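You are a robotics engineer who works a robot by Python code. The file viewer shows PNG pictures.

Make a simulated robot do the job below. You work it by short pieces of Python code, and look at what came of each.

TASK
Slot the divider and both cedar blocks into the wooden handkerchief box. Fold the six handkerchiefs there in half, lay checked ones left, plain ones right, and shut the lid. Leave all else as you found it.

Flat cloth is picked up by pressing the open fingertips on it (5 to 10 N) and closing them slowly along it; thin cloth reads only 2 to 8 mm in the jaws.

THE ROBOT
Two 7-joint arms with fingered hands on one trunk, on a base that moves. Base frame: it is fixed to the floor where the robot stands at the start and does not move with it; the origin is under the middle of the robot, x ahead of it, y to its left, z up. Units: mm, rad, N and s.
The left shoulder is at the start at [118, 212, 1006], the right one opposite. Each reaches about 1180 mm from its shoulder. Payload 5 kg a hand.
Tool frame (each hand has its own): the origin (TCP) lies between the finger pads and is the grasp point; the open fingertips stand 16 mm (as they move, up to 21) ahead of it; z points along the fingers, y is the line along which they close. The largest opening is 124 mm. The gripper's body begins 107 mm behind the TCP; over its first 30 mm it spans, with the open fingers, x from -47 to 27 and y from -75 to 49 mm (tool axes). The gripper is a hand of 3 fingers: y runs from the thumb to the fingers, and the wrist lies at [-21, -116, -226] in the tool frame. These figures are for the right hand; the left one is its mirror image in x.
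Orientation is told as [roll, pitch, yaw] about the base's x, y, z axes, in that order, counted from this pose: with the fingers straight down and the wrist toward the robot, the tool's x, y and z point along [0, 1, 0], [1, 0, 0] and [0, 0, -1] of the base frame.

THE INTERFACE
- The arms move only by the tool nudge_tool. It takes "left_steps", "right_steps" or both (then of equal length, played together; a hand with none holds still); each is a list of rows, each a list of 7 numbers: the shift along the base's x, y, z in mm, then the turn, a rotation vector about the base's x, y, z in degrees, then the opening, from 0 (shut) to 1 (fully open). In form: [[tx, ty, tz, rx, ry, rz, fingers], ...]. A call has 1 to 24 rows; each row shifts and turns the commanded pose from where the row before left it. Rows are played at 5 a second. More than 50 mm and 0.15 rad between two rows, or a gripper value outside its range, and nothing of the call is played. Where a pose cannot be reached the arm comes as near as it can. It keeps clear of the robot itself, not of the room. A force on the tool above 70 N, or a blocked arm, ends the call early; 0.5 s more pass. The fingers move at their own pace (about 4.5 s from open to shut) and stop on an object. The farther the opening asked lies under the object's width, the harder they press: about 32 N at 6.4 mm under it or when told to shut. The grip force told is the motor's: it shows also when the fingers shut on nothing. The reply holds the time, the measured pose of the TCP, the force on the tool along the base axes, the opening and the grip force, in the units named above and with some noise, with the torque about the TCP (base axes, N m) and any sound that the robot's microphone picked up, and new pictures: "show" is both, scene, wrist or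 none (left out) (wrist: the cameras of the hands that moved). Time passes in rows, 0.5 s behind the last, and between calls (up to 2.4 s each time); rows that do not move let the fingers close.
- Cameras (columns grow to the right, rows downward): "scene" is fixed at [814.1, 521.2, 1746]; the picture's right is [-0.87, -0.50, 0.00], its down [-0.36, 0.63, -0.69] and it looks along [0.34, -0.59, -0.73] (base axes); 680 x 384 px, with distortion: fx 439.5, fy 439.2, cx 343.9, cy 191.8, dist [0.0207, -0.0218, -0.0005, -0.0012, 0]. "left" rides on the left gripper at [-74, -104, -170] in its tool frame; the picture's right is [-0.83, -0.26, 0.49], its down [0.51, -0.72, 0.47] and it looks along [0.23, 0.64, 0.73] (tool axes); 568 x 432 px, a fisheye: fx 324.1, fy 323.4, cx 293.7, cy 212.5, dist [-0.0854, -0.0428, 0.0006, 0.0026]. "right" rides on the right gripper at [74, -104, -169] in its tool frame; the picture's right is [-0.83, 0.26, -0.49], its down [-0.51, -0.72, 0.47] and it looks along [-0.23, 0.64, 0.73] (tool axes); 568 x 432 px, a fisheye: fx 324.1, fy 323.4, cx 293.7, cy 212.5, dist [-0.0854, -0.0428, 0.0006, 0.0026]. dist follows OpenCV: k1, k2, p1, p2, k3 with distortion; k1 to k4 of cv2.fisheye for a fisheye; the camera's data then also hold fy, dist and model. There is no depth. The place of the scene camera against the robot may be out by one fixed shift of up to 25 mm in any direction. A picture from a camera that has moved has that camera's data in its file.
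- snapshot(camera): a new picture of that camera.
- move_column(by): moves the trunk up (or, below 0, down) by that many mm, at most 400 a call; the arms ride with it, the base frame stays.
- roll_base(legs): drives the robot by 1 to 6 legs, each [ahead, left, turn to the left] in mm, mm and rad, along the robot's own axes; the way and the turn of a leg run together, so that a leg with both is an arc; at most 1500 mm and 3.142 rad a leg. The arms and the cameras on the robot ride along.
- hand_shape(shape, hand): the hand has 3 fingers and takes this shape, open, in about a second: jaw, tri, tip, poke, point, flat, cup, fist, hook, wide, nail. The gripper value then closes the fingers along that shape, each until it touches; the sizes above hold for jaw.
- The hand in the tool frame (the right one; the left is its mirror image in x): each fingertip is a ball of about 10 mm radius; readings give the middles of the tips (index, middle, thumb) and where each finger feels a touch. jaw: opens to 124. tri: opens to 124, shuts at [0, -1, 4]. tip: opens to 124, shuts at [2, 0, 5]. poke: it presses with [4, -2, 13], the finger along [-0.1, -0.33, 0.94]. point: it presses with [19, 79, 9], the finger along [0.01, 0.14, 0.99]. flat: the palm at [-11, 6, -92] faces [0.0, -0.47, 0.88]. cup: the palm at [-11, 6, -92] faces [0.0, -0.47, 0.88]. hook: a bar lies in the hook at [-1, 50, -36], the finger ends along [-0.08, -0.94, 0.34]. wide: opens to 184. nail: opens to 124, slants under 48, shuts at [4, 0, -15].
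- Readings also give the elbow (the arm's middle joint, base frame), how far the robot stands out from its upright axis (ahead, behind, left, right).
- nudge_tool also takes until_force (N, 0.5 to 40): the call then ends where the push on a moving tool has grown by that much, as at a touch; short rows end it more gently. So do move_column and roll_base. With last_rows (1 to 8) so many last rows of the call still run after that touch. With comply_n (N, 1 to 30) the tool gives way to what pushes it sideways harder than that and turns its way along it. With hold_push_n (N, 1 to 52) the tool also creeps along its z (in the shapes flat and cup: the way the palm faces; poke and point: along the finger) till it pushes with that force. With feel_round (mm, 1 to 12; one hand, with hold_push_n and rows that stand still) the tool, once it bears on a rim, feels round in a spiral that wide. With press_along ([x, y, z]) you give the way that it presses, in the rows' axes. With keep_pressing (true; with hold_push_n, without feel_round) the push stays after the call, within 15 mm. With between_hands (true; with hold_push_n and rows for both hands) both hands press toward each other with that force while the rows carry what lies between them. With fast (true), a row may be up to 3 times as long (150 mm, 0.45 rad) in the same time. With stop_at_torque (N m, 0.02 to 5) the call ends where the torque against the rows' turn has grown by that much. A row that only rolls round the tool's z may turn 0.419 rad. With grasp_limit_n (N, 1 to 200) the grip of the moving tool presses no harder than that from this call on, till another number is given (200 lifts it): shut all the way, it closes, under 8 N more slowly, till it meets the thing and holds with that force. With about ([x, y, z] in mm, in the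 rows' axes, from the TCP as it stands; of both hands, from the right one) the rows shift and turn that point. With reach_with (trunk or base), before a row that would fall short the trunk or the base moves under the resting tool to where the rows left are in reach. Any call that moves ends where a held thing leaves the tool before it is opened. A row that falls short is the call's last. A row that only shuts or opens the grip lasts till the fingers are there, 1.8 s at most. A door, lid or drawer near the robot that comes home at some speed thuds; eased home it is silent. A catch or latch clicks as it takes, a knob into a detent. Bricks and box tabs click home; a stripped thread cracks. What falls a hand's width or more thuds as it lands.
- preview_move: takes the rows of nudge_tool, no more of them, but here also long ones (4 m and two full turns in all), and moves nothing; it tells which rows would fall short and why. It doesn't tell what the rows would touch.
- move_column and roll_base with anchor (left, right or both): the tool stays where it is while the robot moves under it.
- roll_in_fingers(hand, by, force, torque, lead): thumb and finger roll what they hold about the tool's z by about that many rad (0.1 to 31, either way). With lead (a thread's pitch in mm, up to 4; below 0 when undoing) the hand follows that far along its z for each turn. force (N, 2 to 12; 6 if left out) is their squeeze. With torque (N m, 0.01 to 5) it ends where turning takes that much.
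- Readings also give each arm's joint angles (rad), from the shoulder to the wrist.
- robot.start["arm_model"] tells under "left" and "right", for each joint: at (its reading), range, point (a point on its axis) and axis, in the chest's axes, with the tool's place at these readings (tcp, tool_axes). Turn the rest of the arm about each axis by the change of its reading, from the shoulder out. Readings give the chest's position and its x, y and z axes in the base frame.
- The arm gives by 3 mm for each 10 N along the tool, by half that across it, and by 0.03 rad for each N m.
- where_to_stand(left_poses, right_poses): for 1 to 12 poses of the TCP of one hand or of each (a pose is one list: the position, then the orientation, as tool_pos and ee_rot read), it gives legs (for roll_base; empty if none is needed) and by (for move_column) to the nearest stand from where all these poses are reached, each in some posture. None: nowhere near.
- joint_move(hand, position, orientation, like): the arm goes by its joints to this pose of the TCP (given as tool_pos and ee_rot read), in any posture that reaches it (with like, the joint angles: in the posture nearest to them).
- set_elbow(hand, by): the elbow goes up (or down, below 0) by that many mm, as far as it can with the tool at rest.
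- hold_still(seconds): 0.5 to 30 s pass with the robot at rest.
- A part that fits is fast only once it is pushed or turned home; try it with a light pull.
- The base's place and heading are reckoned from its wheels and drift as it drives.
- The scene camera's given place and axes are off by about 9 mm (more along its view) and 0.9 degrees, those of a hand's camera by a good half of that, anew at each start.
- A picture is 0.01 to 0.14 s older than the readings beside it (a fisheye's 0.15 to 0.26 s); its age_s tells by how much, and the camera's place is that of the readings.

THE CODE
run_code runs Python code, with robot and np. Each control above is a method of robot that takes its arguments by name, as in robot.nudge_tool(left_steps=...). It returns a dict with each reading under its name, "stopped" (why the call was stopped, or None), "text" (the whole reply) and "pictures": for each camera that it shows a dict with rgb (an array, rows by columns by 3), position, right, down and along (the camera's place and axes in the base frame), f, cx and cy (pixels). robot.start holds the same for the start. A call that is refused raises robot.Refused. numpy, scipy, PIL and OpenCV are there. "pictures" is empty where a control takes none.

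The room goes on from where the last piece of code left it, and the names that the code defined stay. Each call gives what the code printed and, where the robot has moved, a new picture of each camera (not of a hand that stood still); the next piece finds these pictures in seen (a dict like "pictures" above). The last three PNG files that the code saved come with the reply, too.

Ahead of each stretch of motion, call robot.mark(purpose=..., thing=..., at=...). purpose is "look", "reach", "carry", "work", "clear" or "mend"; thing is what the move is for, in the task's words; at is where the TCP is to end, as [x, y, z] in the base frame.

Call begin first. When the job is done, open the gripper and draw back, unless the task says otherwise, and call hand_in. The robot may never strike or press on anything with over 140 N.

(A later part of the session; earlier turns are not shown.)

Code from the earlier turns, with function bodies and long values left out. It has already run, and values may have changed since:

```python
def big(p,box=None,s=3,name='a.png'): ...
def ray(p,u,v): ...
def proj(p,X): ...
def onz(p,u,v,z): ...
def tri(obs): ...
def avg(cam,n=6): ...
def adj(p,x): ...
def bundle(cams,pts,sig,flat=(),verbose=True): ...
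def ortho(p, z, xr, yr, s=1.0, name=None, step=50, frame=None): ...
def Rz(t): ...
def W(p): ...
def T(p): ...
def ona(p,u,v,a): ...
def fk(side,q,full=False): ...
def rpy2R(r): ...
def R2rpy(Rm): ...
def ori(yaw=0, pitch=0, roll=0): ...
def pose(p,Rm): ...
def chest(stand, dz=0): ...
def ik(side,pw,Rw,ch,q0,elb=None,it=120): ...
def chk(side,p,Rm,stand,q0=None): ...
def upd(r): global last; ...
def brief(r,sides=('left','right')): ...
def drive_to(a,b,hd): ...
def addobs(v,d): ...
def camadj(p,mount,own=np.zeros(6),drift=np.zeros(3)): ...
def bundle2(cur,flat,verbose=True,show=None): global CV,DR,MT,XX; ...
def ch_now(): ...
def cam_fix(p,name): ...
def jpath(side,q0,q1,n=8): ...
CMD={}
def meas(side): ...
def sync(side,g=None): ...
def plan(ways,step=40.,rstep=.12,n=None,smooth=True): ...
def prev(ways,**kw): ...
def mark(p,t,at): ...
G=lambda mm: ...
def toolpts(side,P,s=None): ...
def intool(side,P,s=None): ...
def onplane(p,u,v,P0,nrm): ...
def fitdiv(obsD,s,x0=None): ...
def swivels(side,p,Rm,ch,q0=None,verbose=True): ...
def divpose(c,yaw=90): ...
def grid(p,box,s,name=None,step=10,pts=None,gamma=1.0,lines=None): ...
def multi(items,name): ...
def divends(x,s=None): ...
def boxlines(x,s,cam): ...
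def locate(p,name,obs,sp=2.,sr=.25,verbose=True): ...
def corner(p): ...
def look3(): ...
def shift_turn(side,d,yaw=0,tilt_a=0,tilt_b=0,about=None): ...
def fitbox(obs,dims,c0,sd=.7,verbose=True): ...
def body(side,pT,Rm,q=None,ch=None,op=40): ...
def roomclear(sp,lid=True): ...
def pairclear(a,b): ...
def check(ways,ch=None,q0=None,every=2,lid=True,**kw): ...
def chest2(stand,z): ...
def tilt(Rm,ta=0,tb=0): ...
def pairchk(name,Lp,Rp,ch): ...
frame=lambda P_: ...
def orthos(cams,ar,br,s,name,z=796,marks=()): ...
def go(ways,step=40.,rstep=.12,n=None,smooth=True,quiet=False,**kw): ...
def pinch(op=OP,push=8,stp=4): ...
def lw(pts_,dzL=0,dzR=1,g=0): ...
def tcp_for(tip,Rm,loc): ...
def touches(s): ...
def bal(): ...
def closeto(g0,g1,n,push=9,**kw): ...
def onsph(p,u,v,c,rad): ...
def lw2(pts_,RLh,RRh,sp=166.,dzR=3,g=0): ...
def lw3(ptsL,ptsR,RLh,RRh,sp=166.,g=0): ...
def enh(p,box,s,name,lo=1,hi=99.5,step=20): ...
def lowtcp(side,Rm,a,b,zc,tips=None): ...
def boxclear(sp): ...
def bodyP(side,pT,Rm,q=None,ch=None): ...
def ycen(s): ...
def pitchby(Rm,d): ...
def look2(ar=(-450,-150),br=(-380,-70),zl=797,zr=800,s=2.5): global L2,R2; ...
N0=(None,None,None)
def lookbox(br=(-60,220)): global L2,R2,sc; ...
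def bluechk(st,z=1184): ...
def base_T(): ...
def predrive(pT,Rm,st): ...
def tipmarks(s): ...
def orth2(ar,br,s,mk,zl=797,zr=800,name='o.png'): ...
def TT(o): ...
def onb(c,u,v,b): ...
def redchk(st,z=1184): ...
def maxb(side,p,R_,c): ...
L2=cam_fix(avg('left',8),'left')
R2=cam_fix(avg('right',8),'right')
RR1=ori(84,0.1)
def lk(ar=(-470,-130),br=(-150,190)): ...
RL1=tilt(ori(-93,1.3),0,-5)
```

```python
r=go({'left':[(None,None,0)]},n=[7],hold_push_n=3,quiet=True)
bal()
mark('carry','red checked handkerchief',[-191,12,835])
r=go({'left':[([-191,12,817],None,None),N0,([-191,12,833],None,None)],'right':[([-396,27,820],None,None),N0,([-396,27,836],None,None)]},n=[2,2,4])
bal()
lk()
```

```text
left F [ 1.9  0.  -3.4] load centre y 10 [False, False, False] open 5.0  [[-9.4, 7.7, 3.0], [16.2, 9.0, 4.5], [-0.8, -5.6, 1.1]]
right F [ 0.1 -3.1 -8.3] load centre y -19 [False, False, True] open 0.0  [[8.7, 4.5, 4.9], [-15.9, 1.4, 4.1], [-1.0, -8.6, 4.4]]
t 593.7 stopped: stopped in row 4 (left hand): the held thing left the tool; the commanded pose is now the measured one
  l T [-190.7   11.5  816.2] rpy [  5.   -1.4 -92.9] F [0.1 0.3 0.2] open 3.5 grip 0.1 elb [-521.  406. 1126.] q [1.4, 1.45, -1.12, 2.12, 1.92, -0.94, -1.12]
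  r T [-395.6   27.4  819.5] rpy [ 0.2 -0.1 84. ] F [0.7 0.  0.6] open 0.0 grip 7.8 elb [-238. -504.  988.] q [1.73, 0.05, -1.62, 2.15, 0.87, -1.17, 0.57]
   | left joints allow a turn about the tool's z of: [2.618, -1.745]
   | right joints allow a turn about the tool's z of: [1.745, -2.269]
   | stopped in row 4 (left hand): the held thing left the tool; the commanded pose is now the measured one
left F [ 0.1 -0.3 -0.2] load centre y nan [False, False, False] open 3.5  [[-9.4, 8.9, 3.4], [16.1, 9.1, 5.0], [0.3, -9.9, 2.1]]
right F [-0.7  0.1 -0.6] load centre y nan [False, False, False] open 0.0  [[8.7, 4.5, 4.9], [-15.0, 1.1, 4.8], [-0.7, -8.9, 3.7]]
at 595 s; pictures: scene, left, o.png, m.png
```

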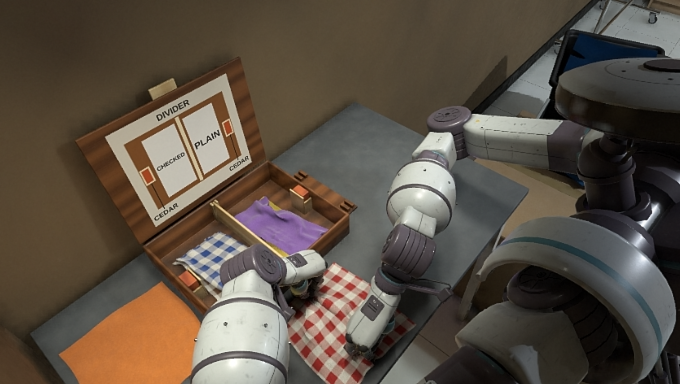

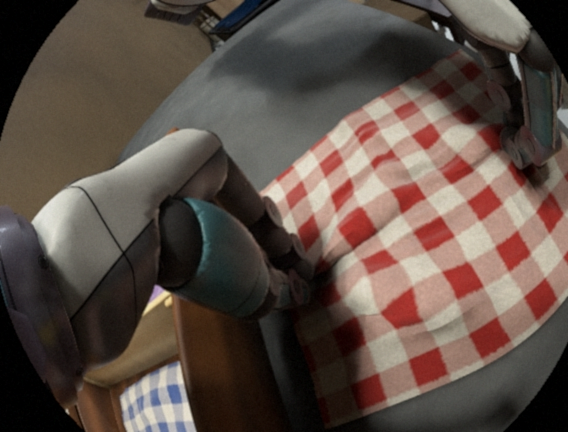

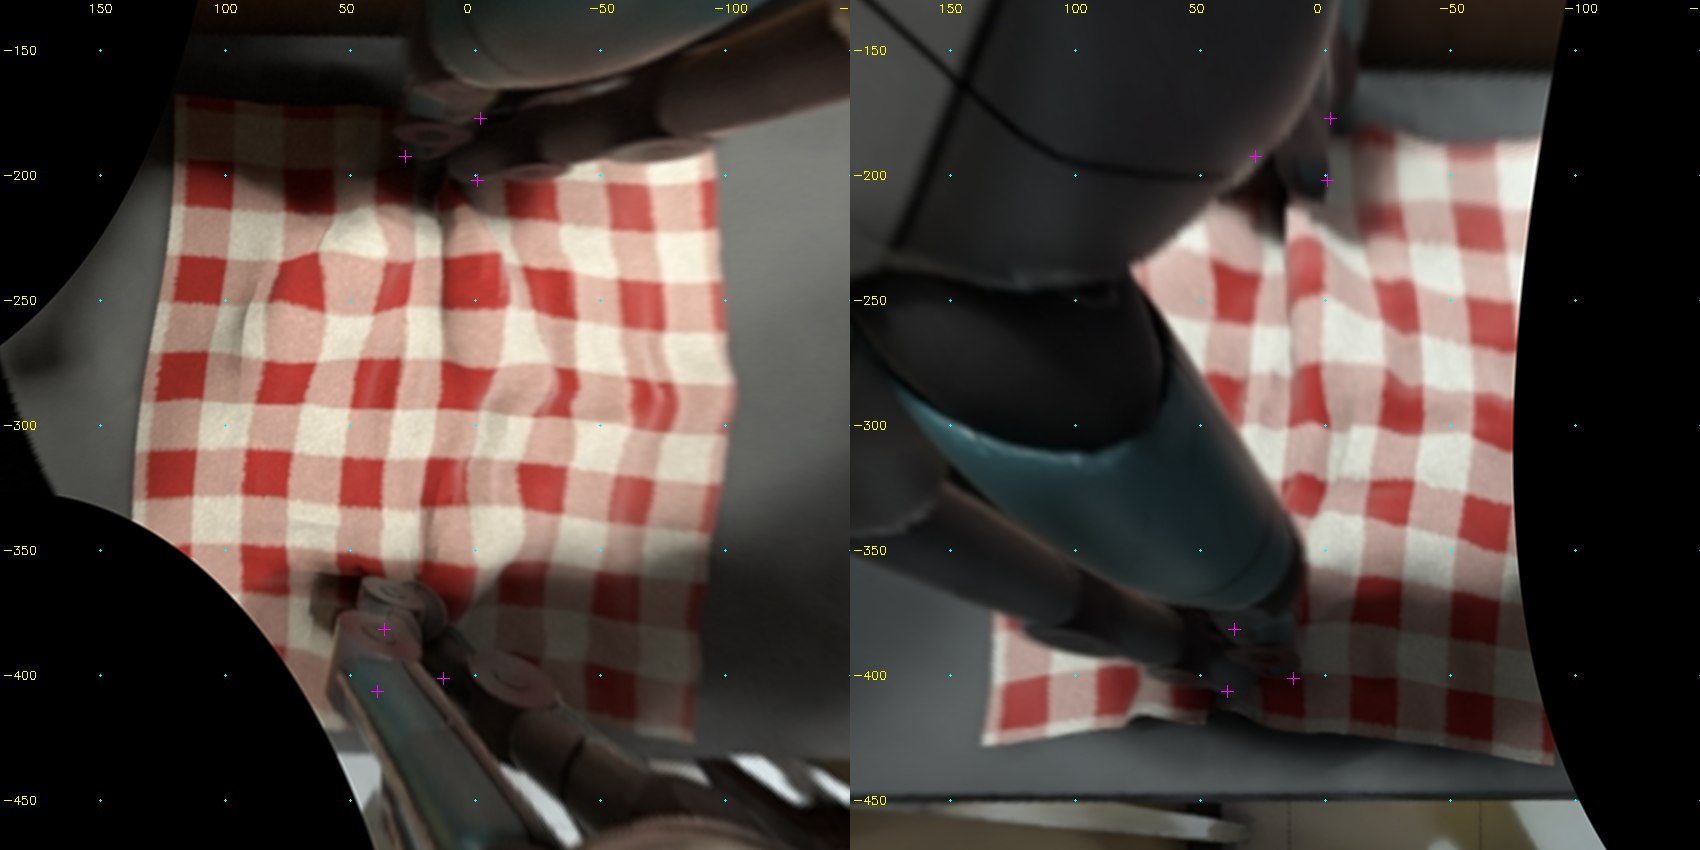

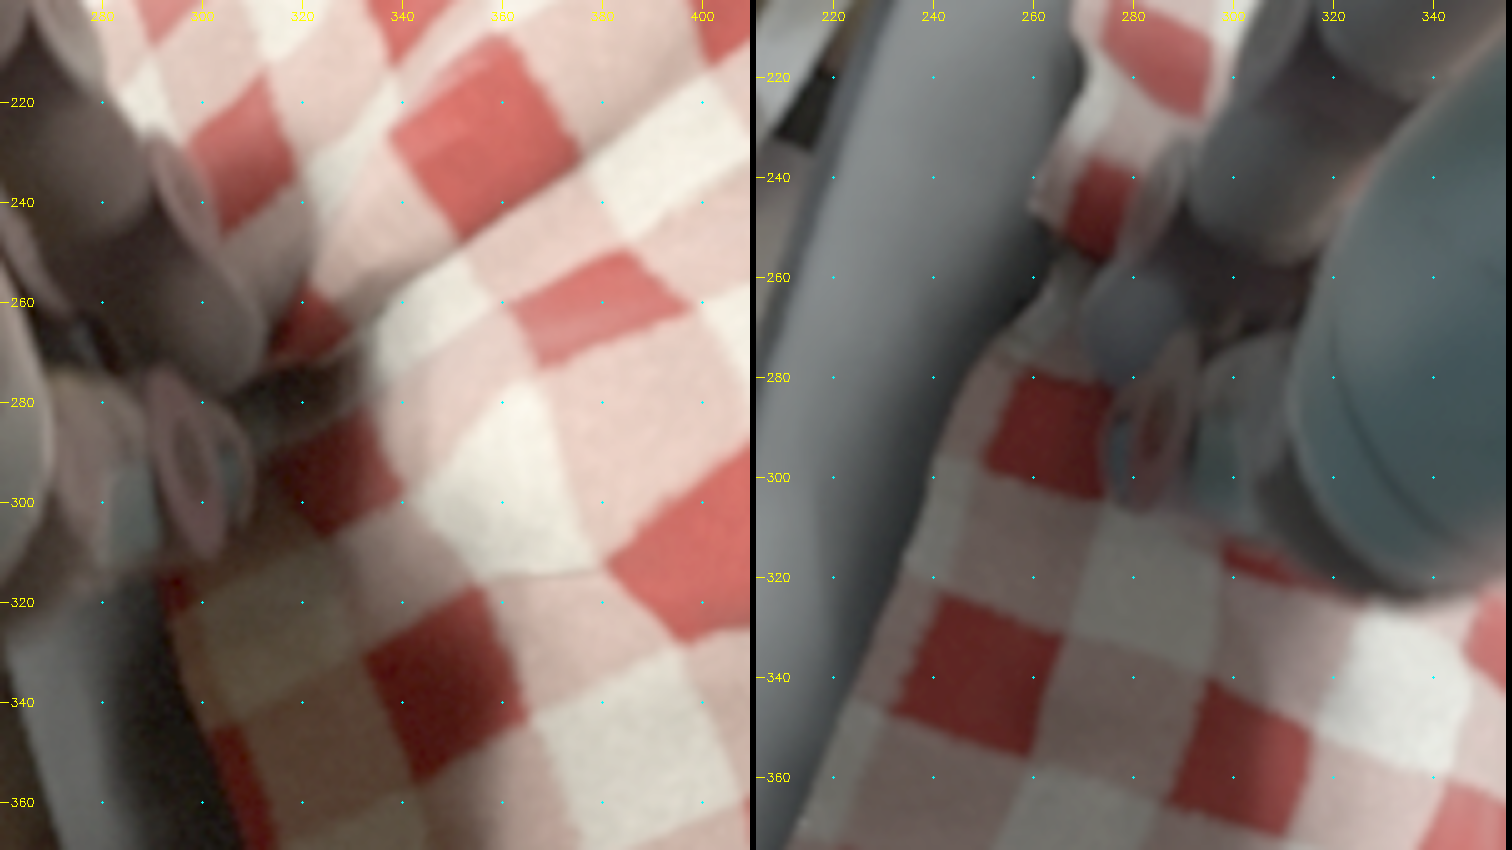

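```python
CMD['left'][1]=RL1;CMD['right'][1]=RR1
r=go({'left':[([-191,12,816],None,0)],'right':[([-396,27.5,820],None,0)]},n=[5],quiet=True)
bal()
r=go({'left':[([-191,12,834],None,0)],'right':[([-396,27.5,837],None,0)]},n=[4])
bal()
lk()
```

```text
left F [ 0.  -0.3 -0.2] load centre y nan [False, False, False] open 0.0  [[-9.0, 5.3, 5.0], [15.9, 1.9, 4.8], [1.1, -6.9, 4.2]]
right F [-0.6  0.1 -0.8] load centre y nan [False, False, False] open 0.0  [[8.1, 6.0, 5.7], [-15.8, 1.7, 4.9], [-0.4, -7.0, 3.8]]
t 599.0 stopped: None
  l T [-190.5   11.7  833.9] rpy [  5.   -1.4 -92.8] F [-0.1  0.5  0.1] open 0.0 grip 2.9 elb [-524.  407. 1131.] q [1.42, 1.46, -1.1, 2.13, 1.93, -0.96, -1.1]
  r T [-396.4   26.9  836.9] rpy [ 0.2 -0.1 84. ] F [ 0.4 -0.3  0.5] open 0.0 grip 2.6 elb [-234. -502.  996.] q [1.74, 0.04, -1.59, 2.16, 0.9, -1.19, 0.57]
   | left joints allow a turn about the tool's z of: [2.618, -1.571]
   | right joints allow a turn about the tool's z of: [1.745, -2.269]
left F [-0.1 -0.5 -0.1] load centre y nan [False, False, False] open 0.0  [[-8.8, 7.0, 4.6], [14.8, 5.8, 5.4], [0.8, -8.2, 4.6]]
right F [-0.4 -0.3 -0.5] load centre y nan [False, False, False] open 0.0  [[9.0, 6.7, 5.4], [-16.5, 4.9, 5.0], [-0.5, -7.6, 2.8]]
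at 600 s; pictures: scene, right, left, o.png, m.png
```

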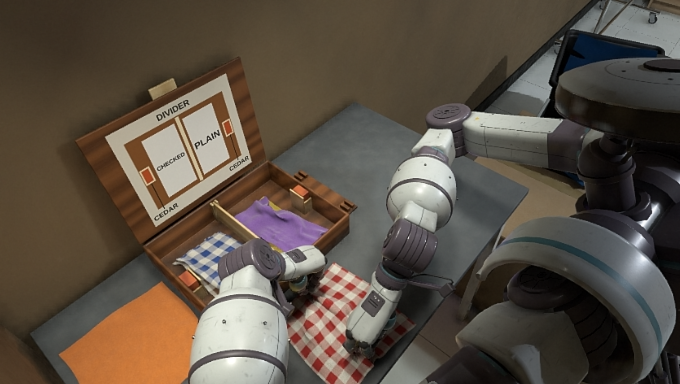

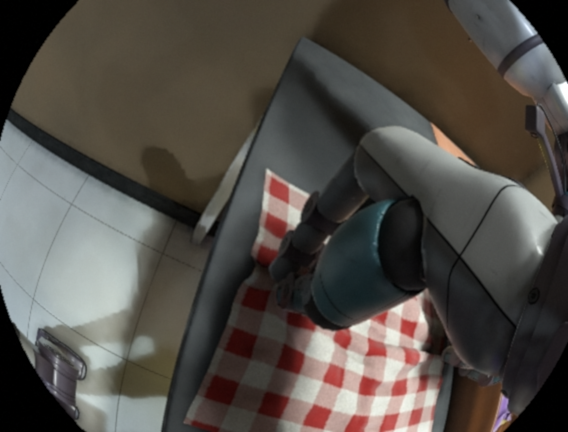

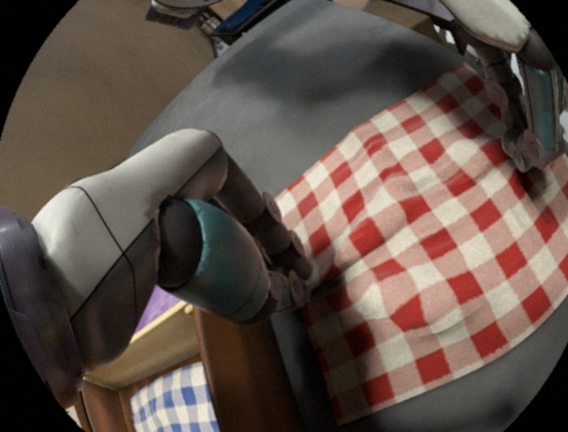

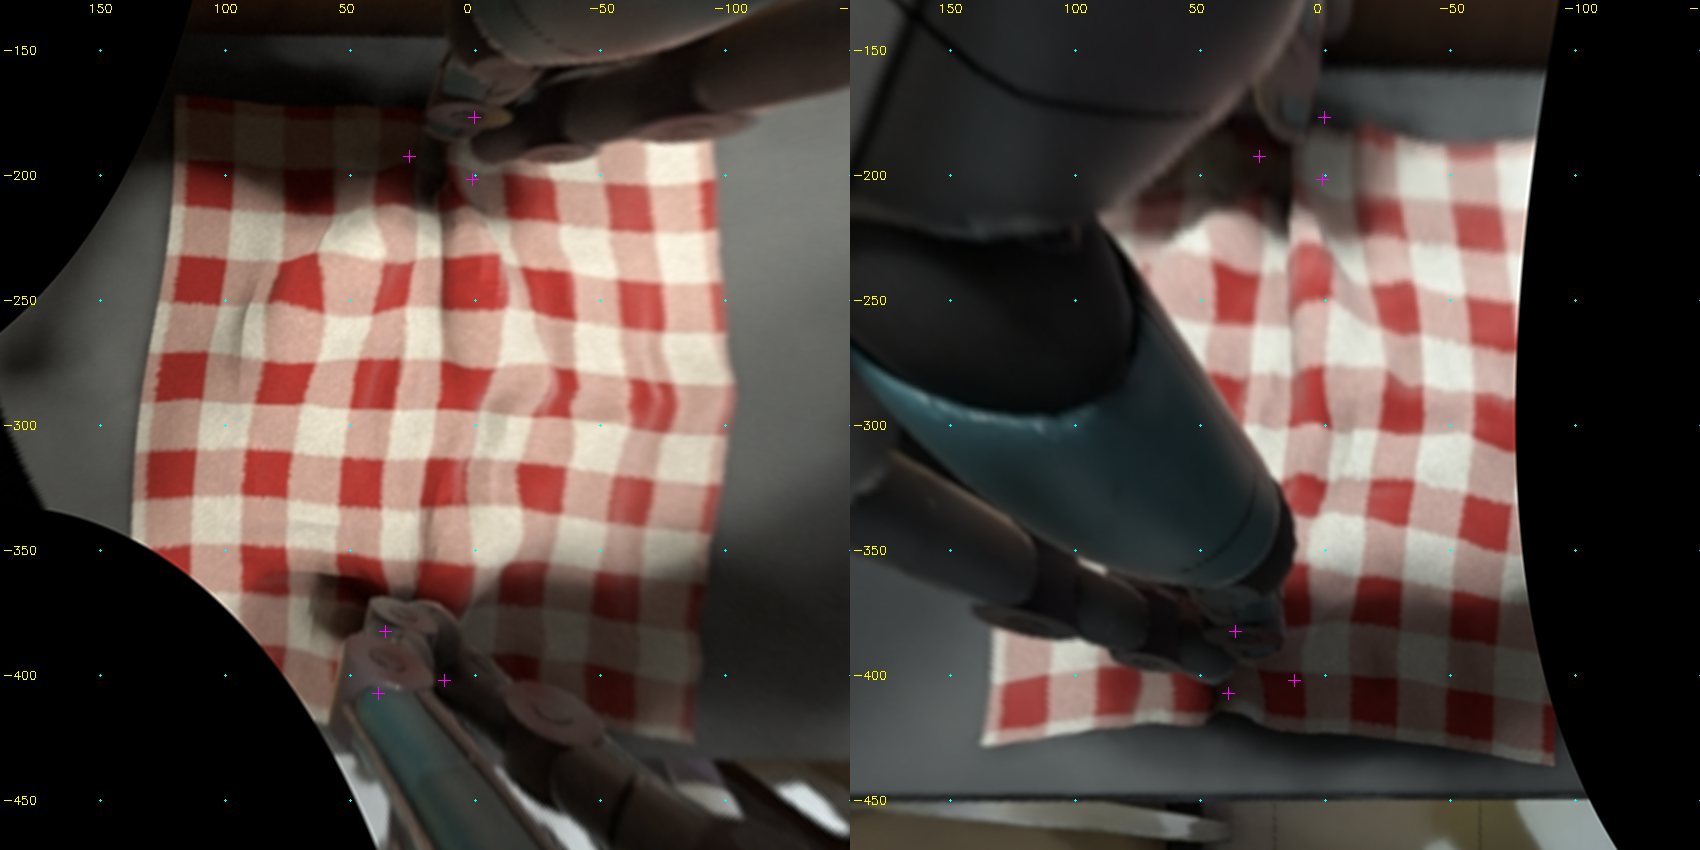

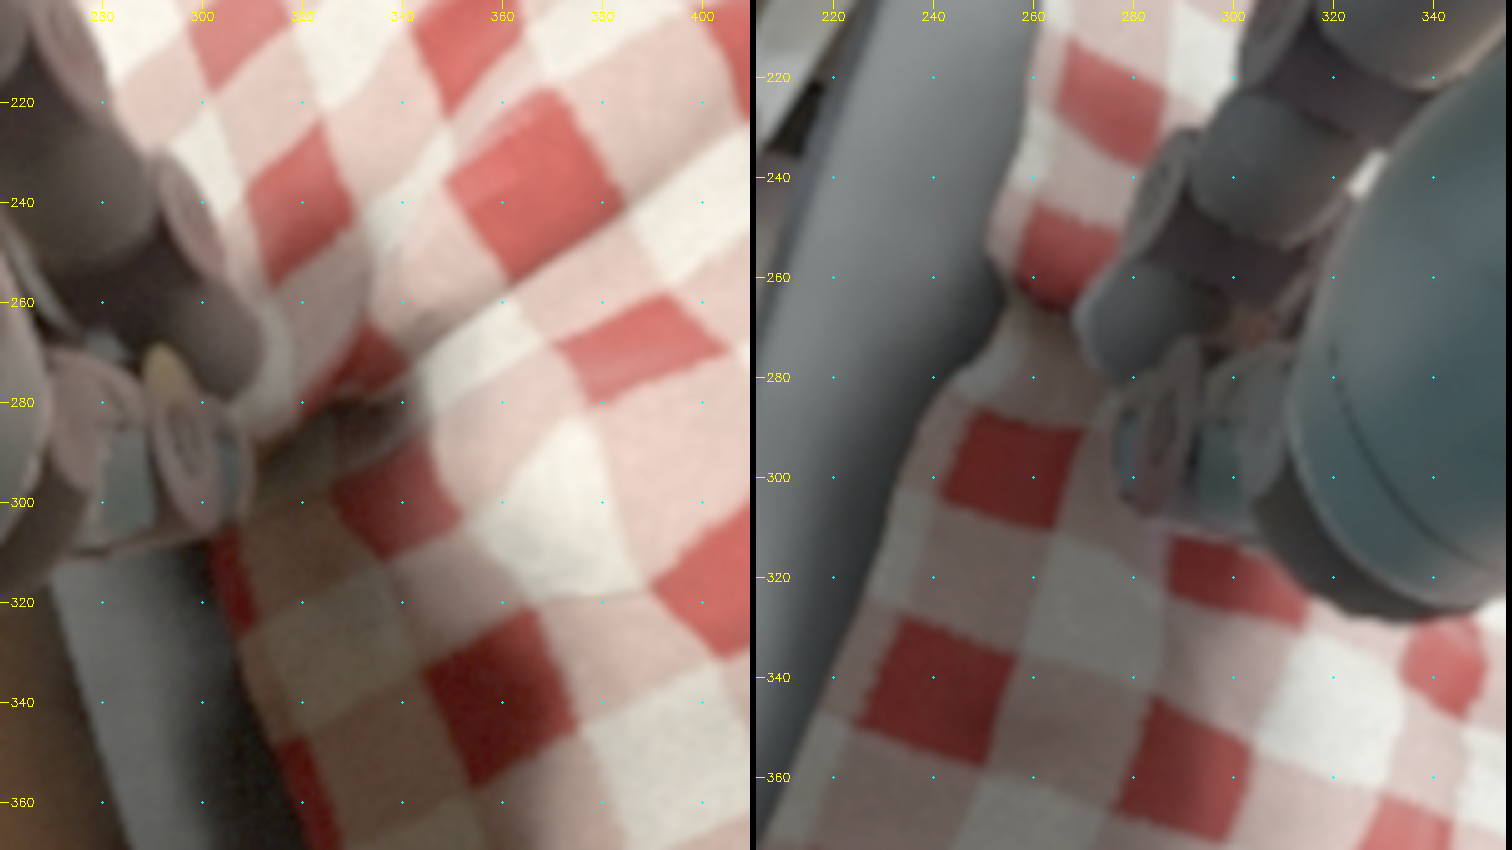

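```python
mark('mend','red checked handkerchief',[-192,7,813])
RL1=tilt(ori(-92,1.0),0,-5);RR1=ori(86,0.0)
r=go({'left':[([-192,7,836],RL1,G(44)),([-192,7,816],None,None)],'right':[([-390,20,839],RR1,G(44)),([-390,20,819],None,None)]},n=[9,4],quiet=True)
r=go({'left':[N0],'right':[N0]},n=[4],hold_push_n=7.5)
bal()
lk()
```

```text
t 604.4 stopped: None
  l T [-191.8    6.6  814.1] rpy [  5.1  -0.9 -91.8] F [0.  0.4 6.4] open 44.3 grip 0.1 elb [-521.  405. 1124.] q [1.39, 1.44, -1.11, 2.13, 1.88, -0.93, -1.08]
  r T [-390.8   19.5  817.4] rpy [ 0.1 -0.2 86.1] F [ 1.4 -0.5  7.7] open 43.4 grip 0.1 elb [-239. -515.  988.] q [1.73, 0.07, -1.61, 2.14, 0.9, -1.15, 0.51]
   | left_mean force: [-0.07, 0.59, 4.9]
   | left_touch: [-, -, [-4.3, -37.1, 16.6]]
   | right_mean force: [1.38, -0.56, 5.72]
   | right_touch: [[13.7, 32.8, 16.3], -, [4.8, -38.0, 16.1]]
   | left joints allow a turn about the tool's z of: [2.793, -1.396]
   | right joints allow a turn about the tool's z of: [1.222, -2.269]
left F [ 0.6 -0.3 -6.4] load centre y -33 [False, False, True] open 44.3  [[-9.0, 31.2, 5.1], [15.4, 31.7, 5.1], [-0.6, -33.0, 3.1]]
right F [-1.4 -0.4 -7.7] load centre y -21 [True, False, True] open 43.4  [[8.0, 30.7, 4.7], [-16.2, 32.4, 4.5], [-2.0, -32.4, 3.8]]
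at 604 s; pictures: scene, right, left, o.png, m.png
```

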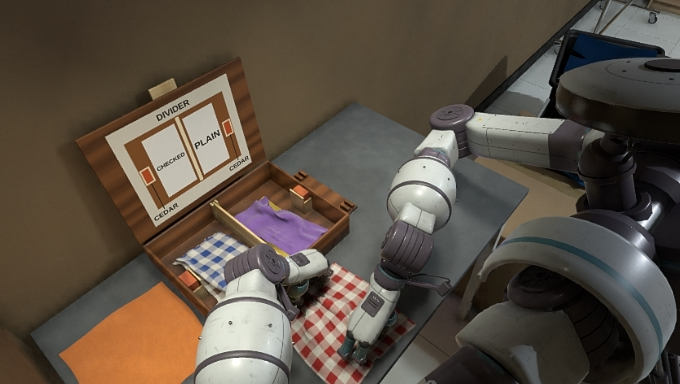

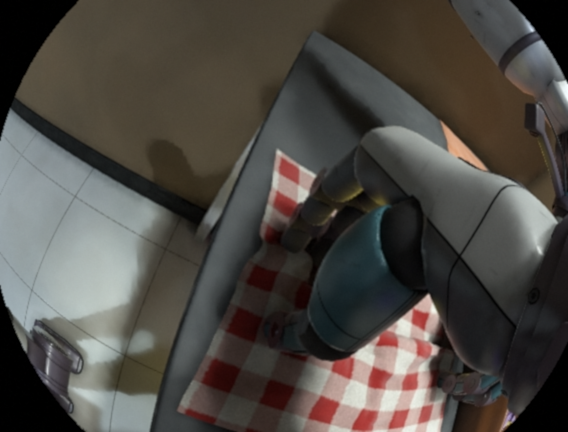

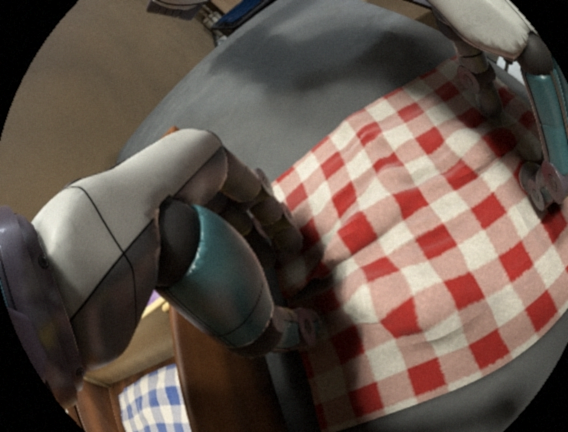

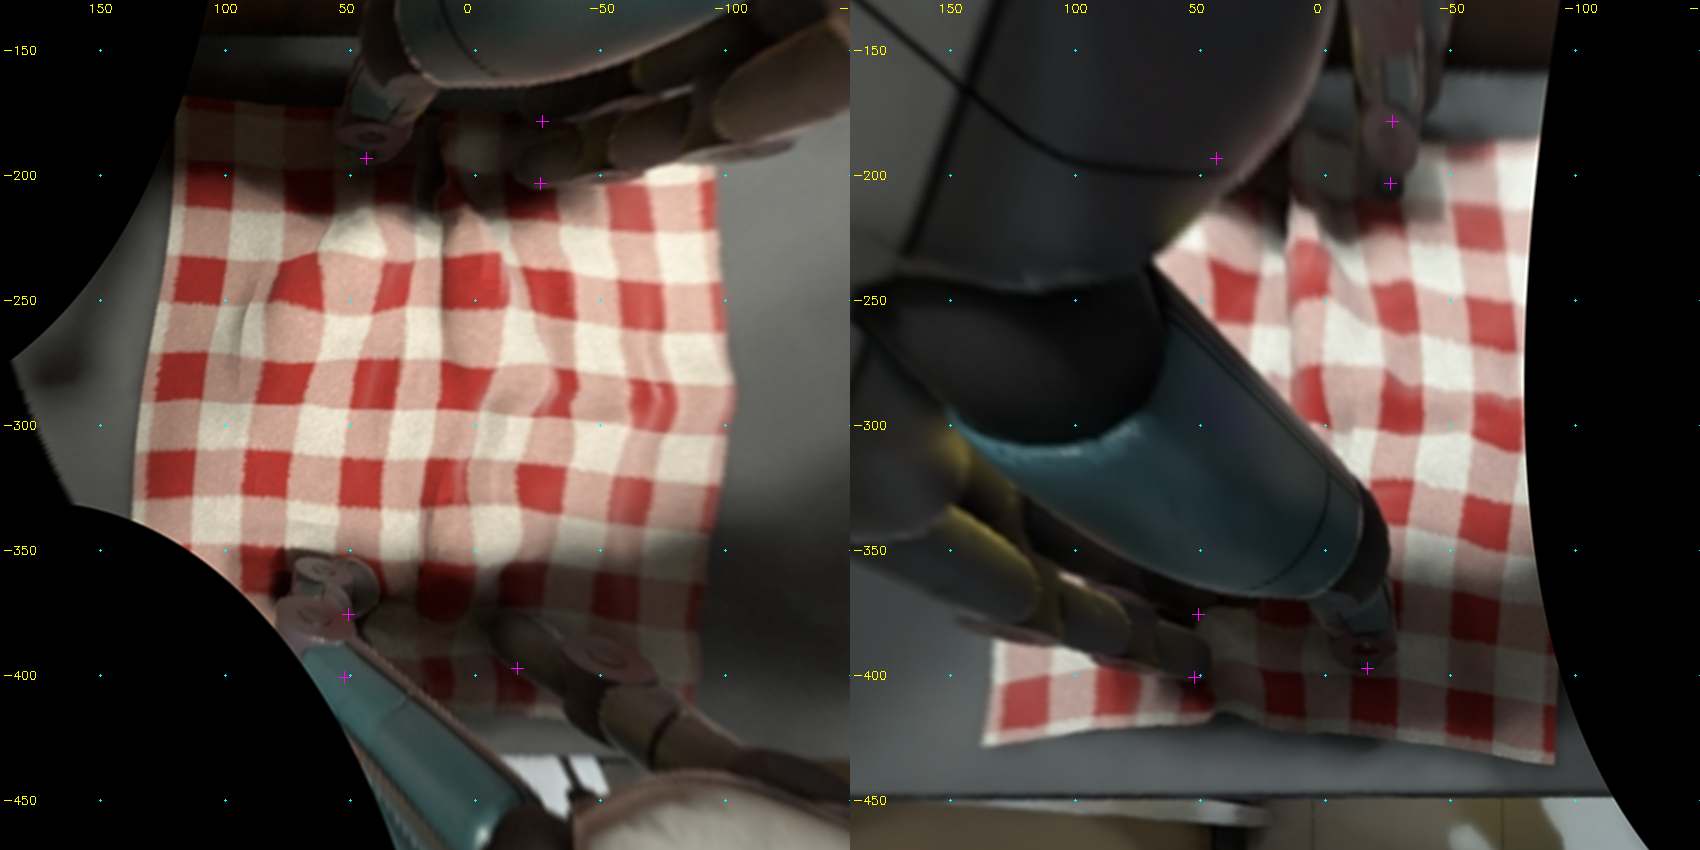

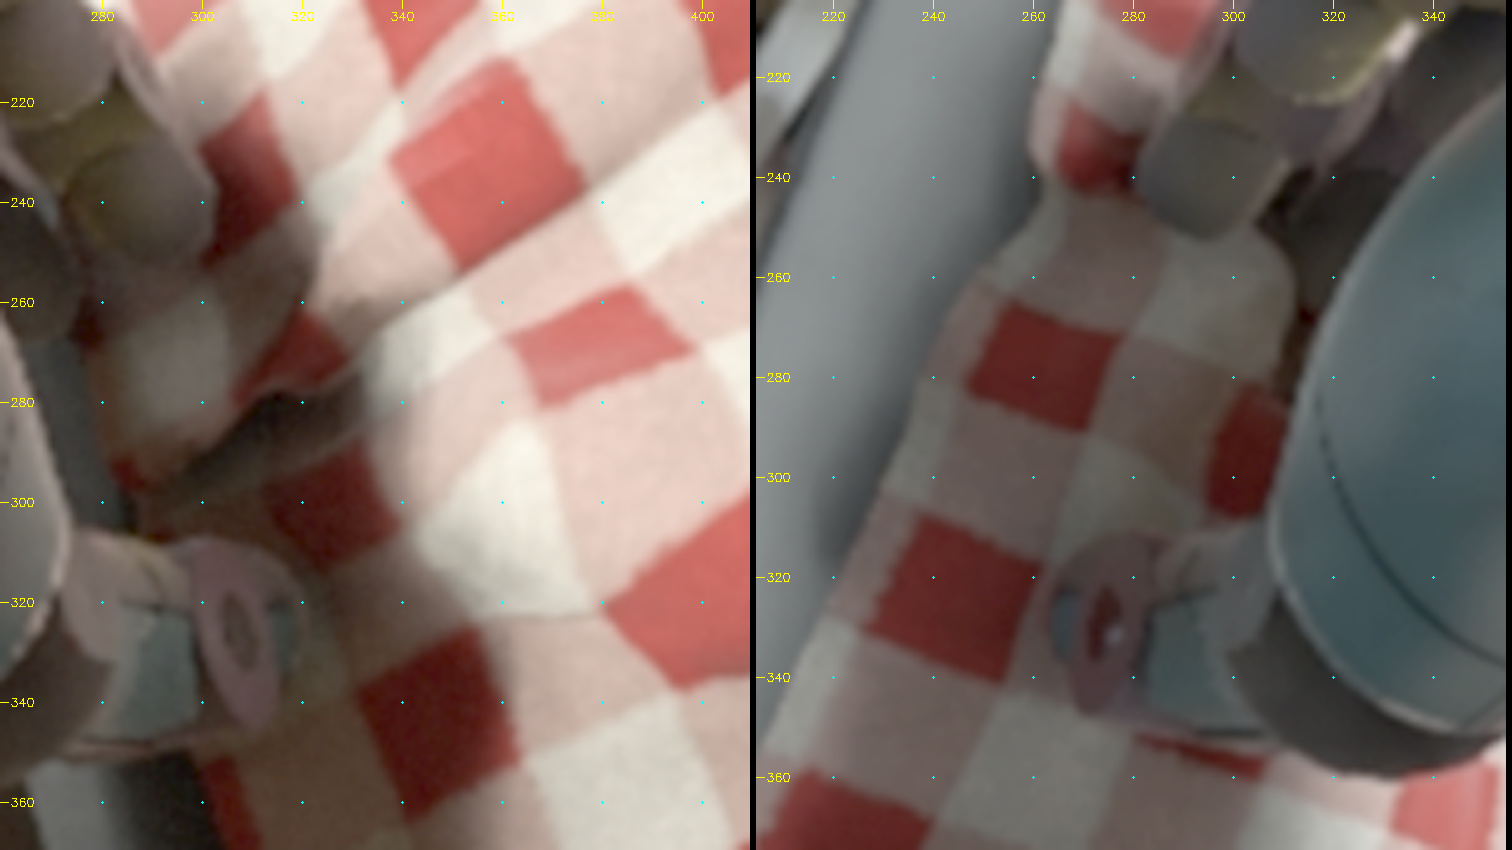

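```python
RL1=tilt(ori(-92,0.5),0,-5);RR1=ori(86,-0.25)
r=go({'left':[(None,RL1,None),N0],'right':[(None,RR1,None),N0]},n=[1,3],hold_push_n=7.5,quiet=True)
bal()
mark('work','red checked handkerchief',[-192,7,814])
r=go({'left':[(None,None,G(22))],'right':[(None,None,G(22))]},n=[8],hold_push_n=7.5)
bal()
lk()
```

```text
left F [ 0.2  0.1 -7.1] load centre y -24 [True, False, True] open 43.0  [[-9.0, 31.2, 5.1], [15.4, 31.7, 5.1], [-0.6, -31.9, 4.5]]
right F [-0.7 -1.  -6.9] load centre y 29 [True, False, True] open 43.0  [[8.0, 30.7, 4.7], [-16.2, 32.4, 4.5], [0.2, -32.9, 4.2]]
t 607.2 stopped: stopped in row 2 (right hand): the held thing left the tool; the commanded pose is now the measured one
  l T [-191.5    6.2  813.7] rpy [  5.2  -0.7 -91.8] F [0.2 0.6 0.1] open 18.2 grip 6.6 elb [-520.  405. 1123.] q [1.39, 1.44, -1.11, 2.14, 1.87, -0.93, -1.07]
  r T [-390.3   21.3  817.7] rpy [ 0.2 -0.1 86. ] F [0.8 0.1 1.5] open 20.2 grip 0.0 elb [-238. -513.  987.] q [1.73, 0.07, -1.61, 2.14, 0.9, -1.15, 0.51]
   | left_mean force: [-0.99, -1.9, 4.43]
   | right_mean force: [1.34, 2.88, 6.08]
   | right_touch: [-, -, [4.7, -24.9, 17.5]]
   | left joints allow a turn about the tool's z of: [2.793, -1.222]
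   | right joints allow a turn about the tool's z of: [1.92, -2.094]
   | stopped in row 2 (right hand): the held thing left the tool; the commanded pose is now the measured one
left F [ 0.2 -0.6 -0.1] load centre y nan [False, False, False] open 18.2  [[-8.9, 14.8, 3.7], [14.8, 15.2, 4.0], [-0.4, -13.8, 0.7]]
right F [-0.8  0.2 -1.5] load centre y -47 [False, False, True] open 20.2  [[8.1, 20.1, 5.1], [-15.0, 20.7, 4.7], [0.3, -20.1, 4.2]]
at 608 s; pictures: scene, right, left, o.png, m.png
```

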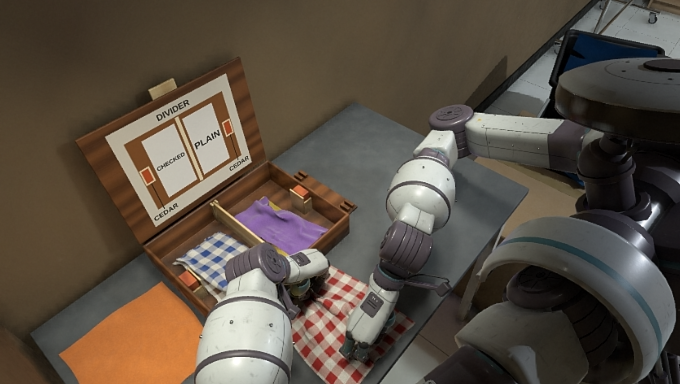

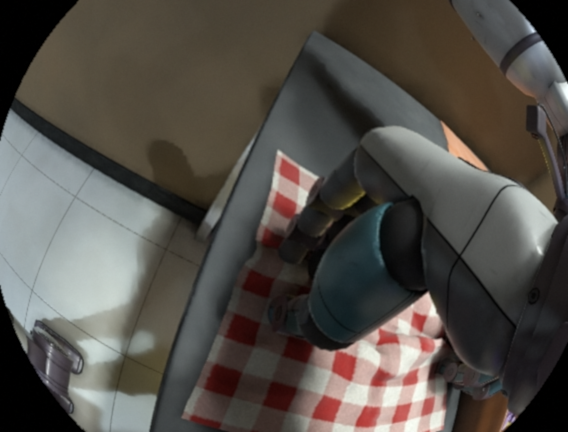

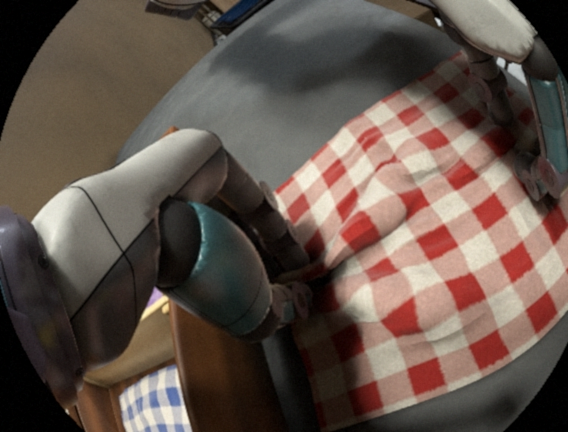

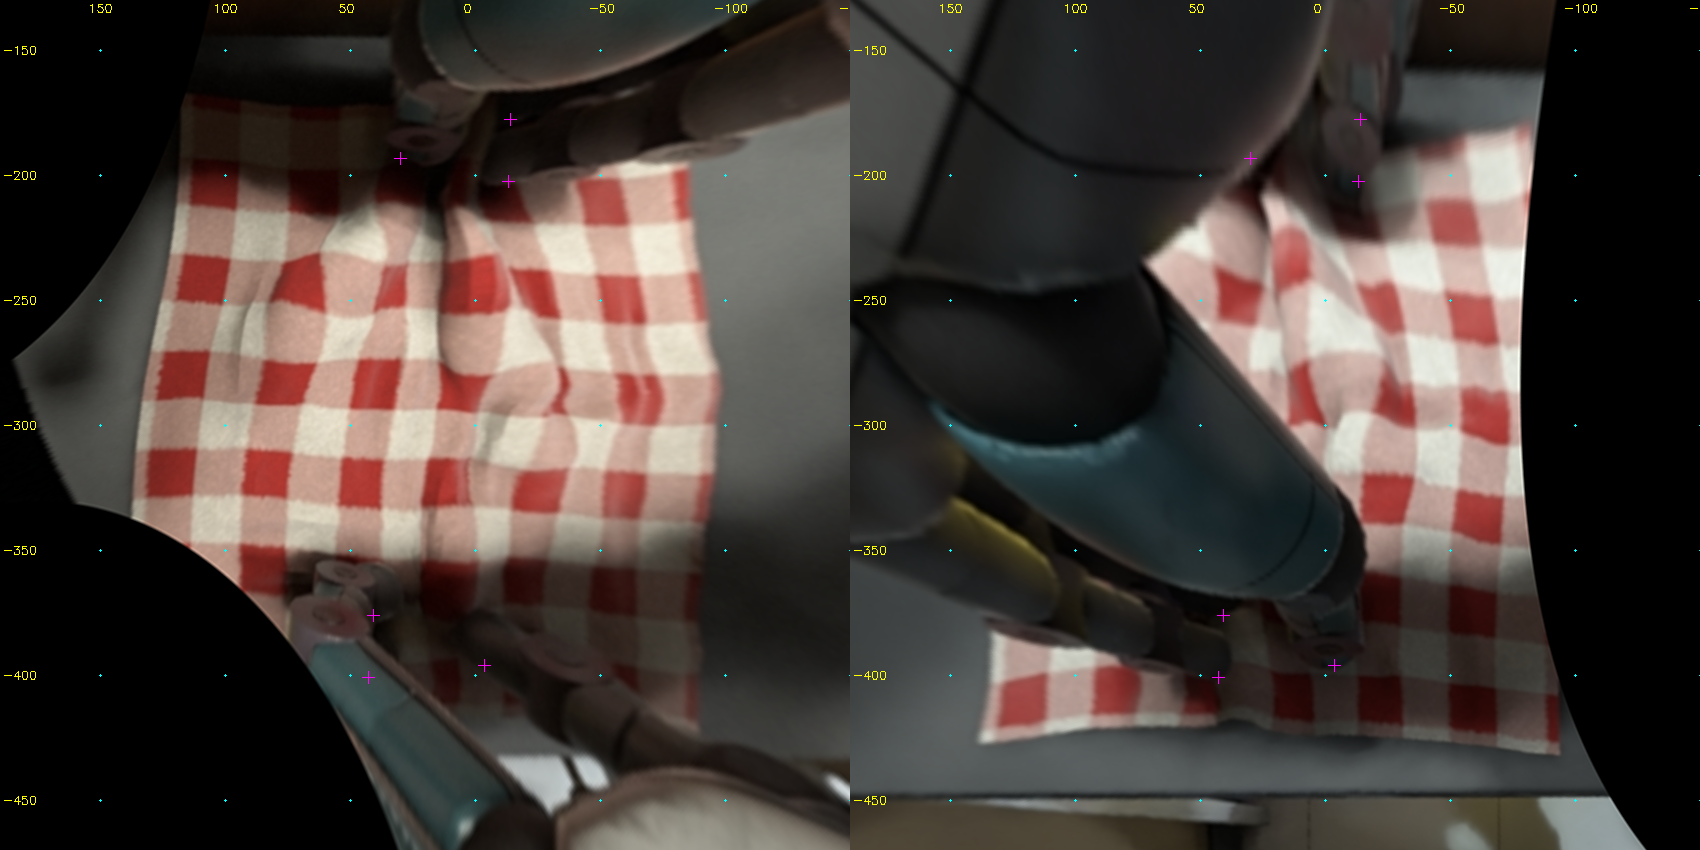

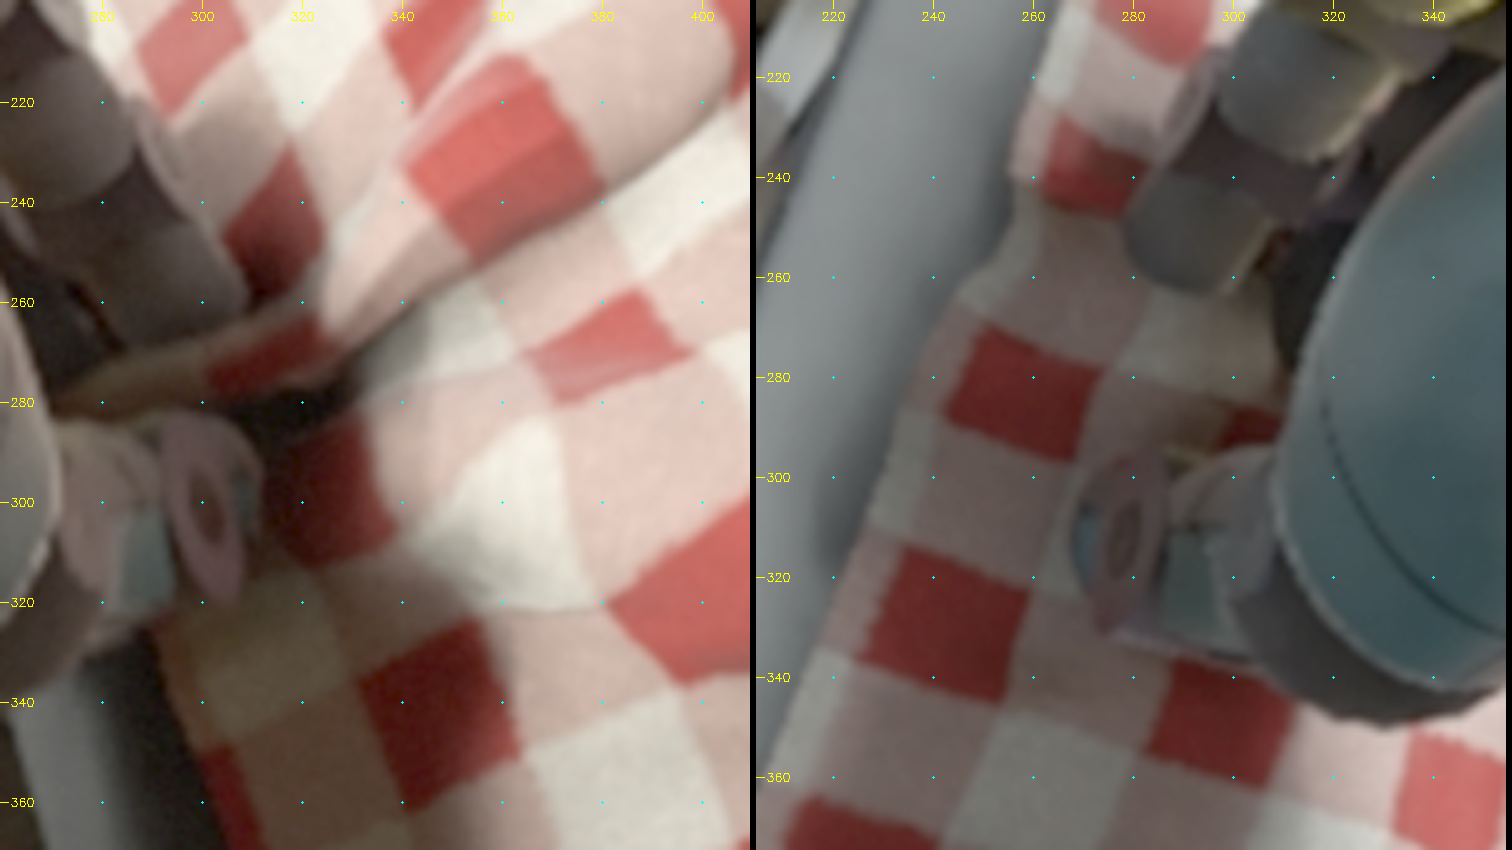

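```python
CMD['left'][1]=RL1;CMD['right'][1]=RR1
r=go({'left':[([-192,6.5,814.5],None,0)]},n=[10],quiet=True)
print(r['stopped']);bal()
lk()
```

```text
None
left F [-0.1 -0.4 -0.2] load centre y nan [False, False, False] open 6.8  [[-7.6, 10.1, 4.1], [15.5, 9.5, 3.8], [-1.0, -8.9, 1.7]]
right F [-0.4 -0.3 -1.2] load centre y -33 [False, False, True] open 22.0  [[8.1, 20.1, 5.1], [-15.0, 20.7, 4.7], [0.3, -21.9, 5.2]]
at 610 s; pictures: scene, left, o.png, m.png
```

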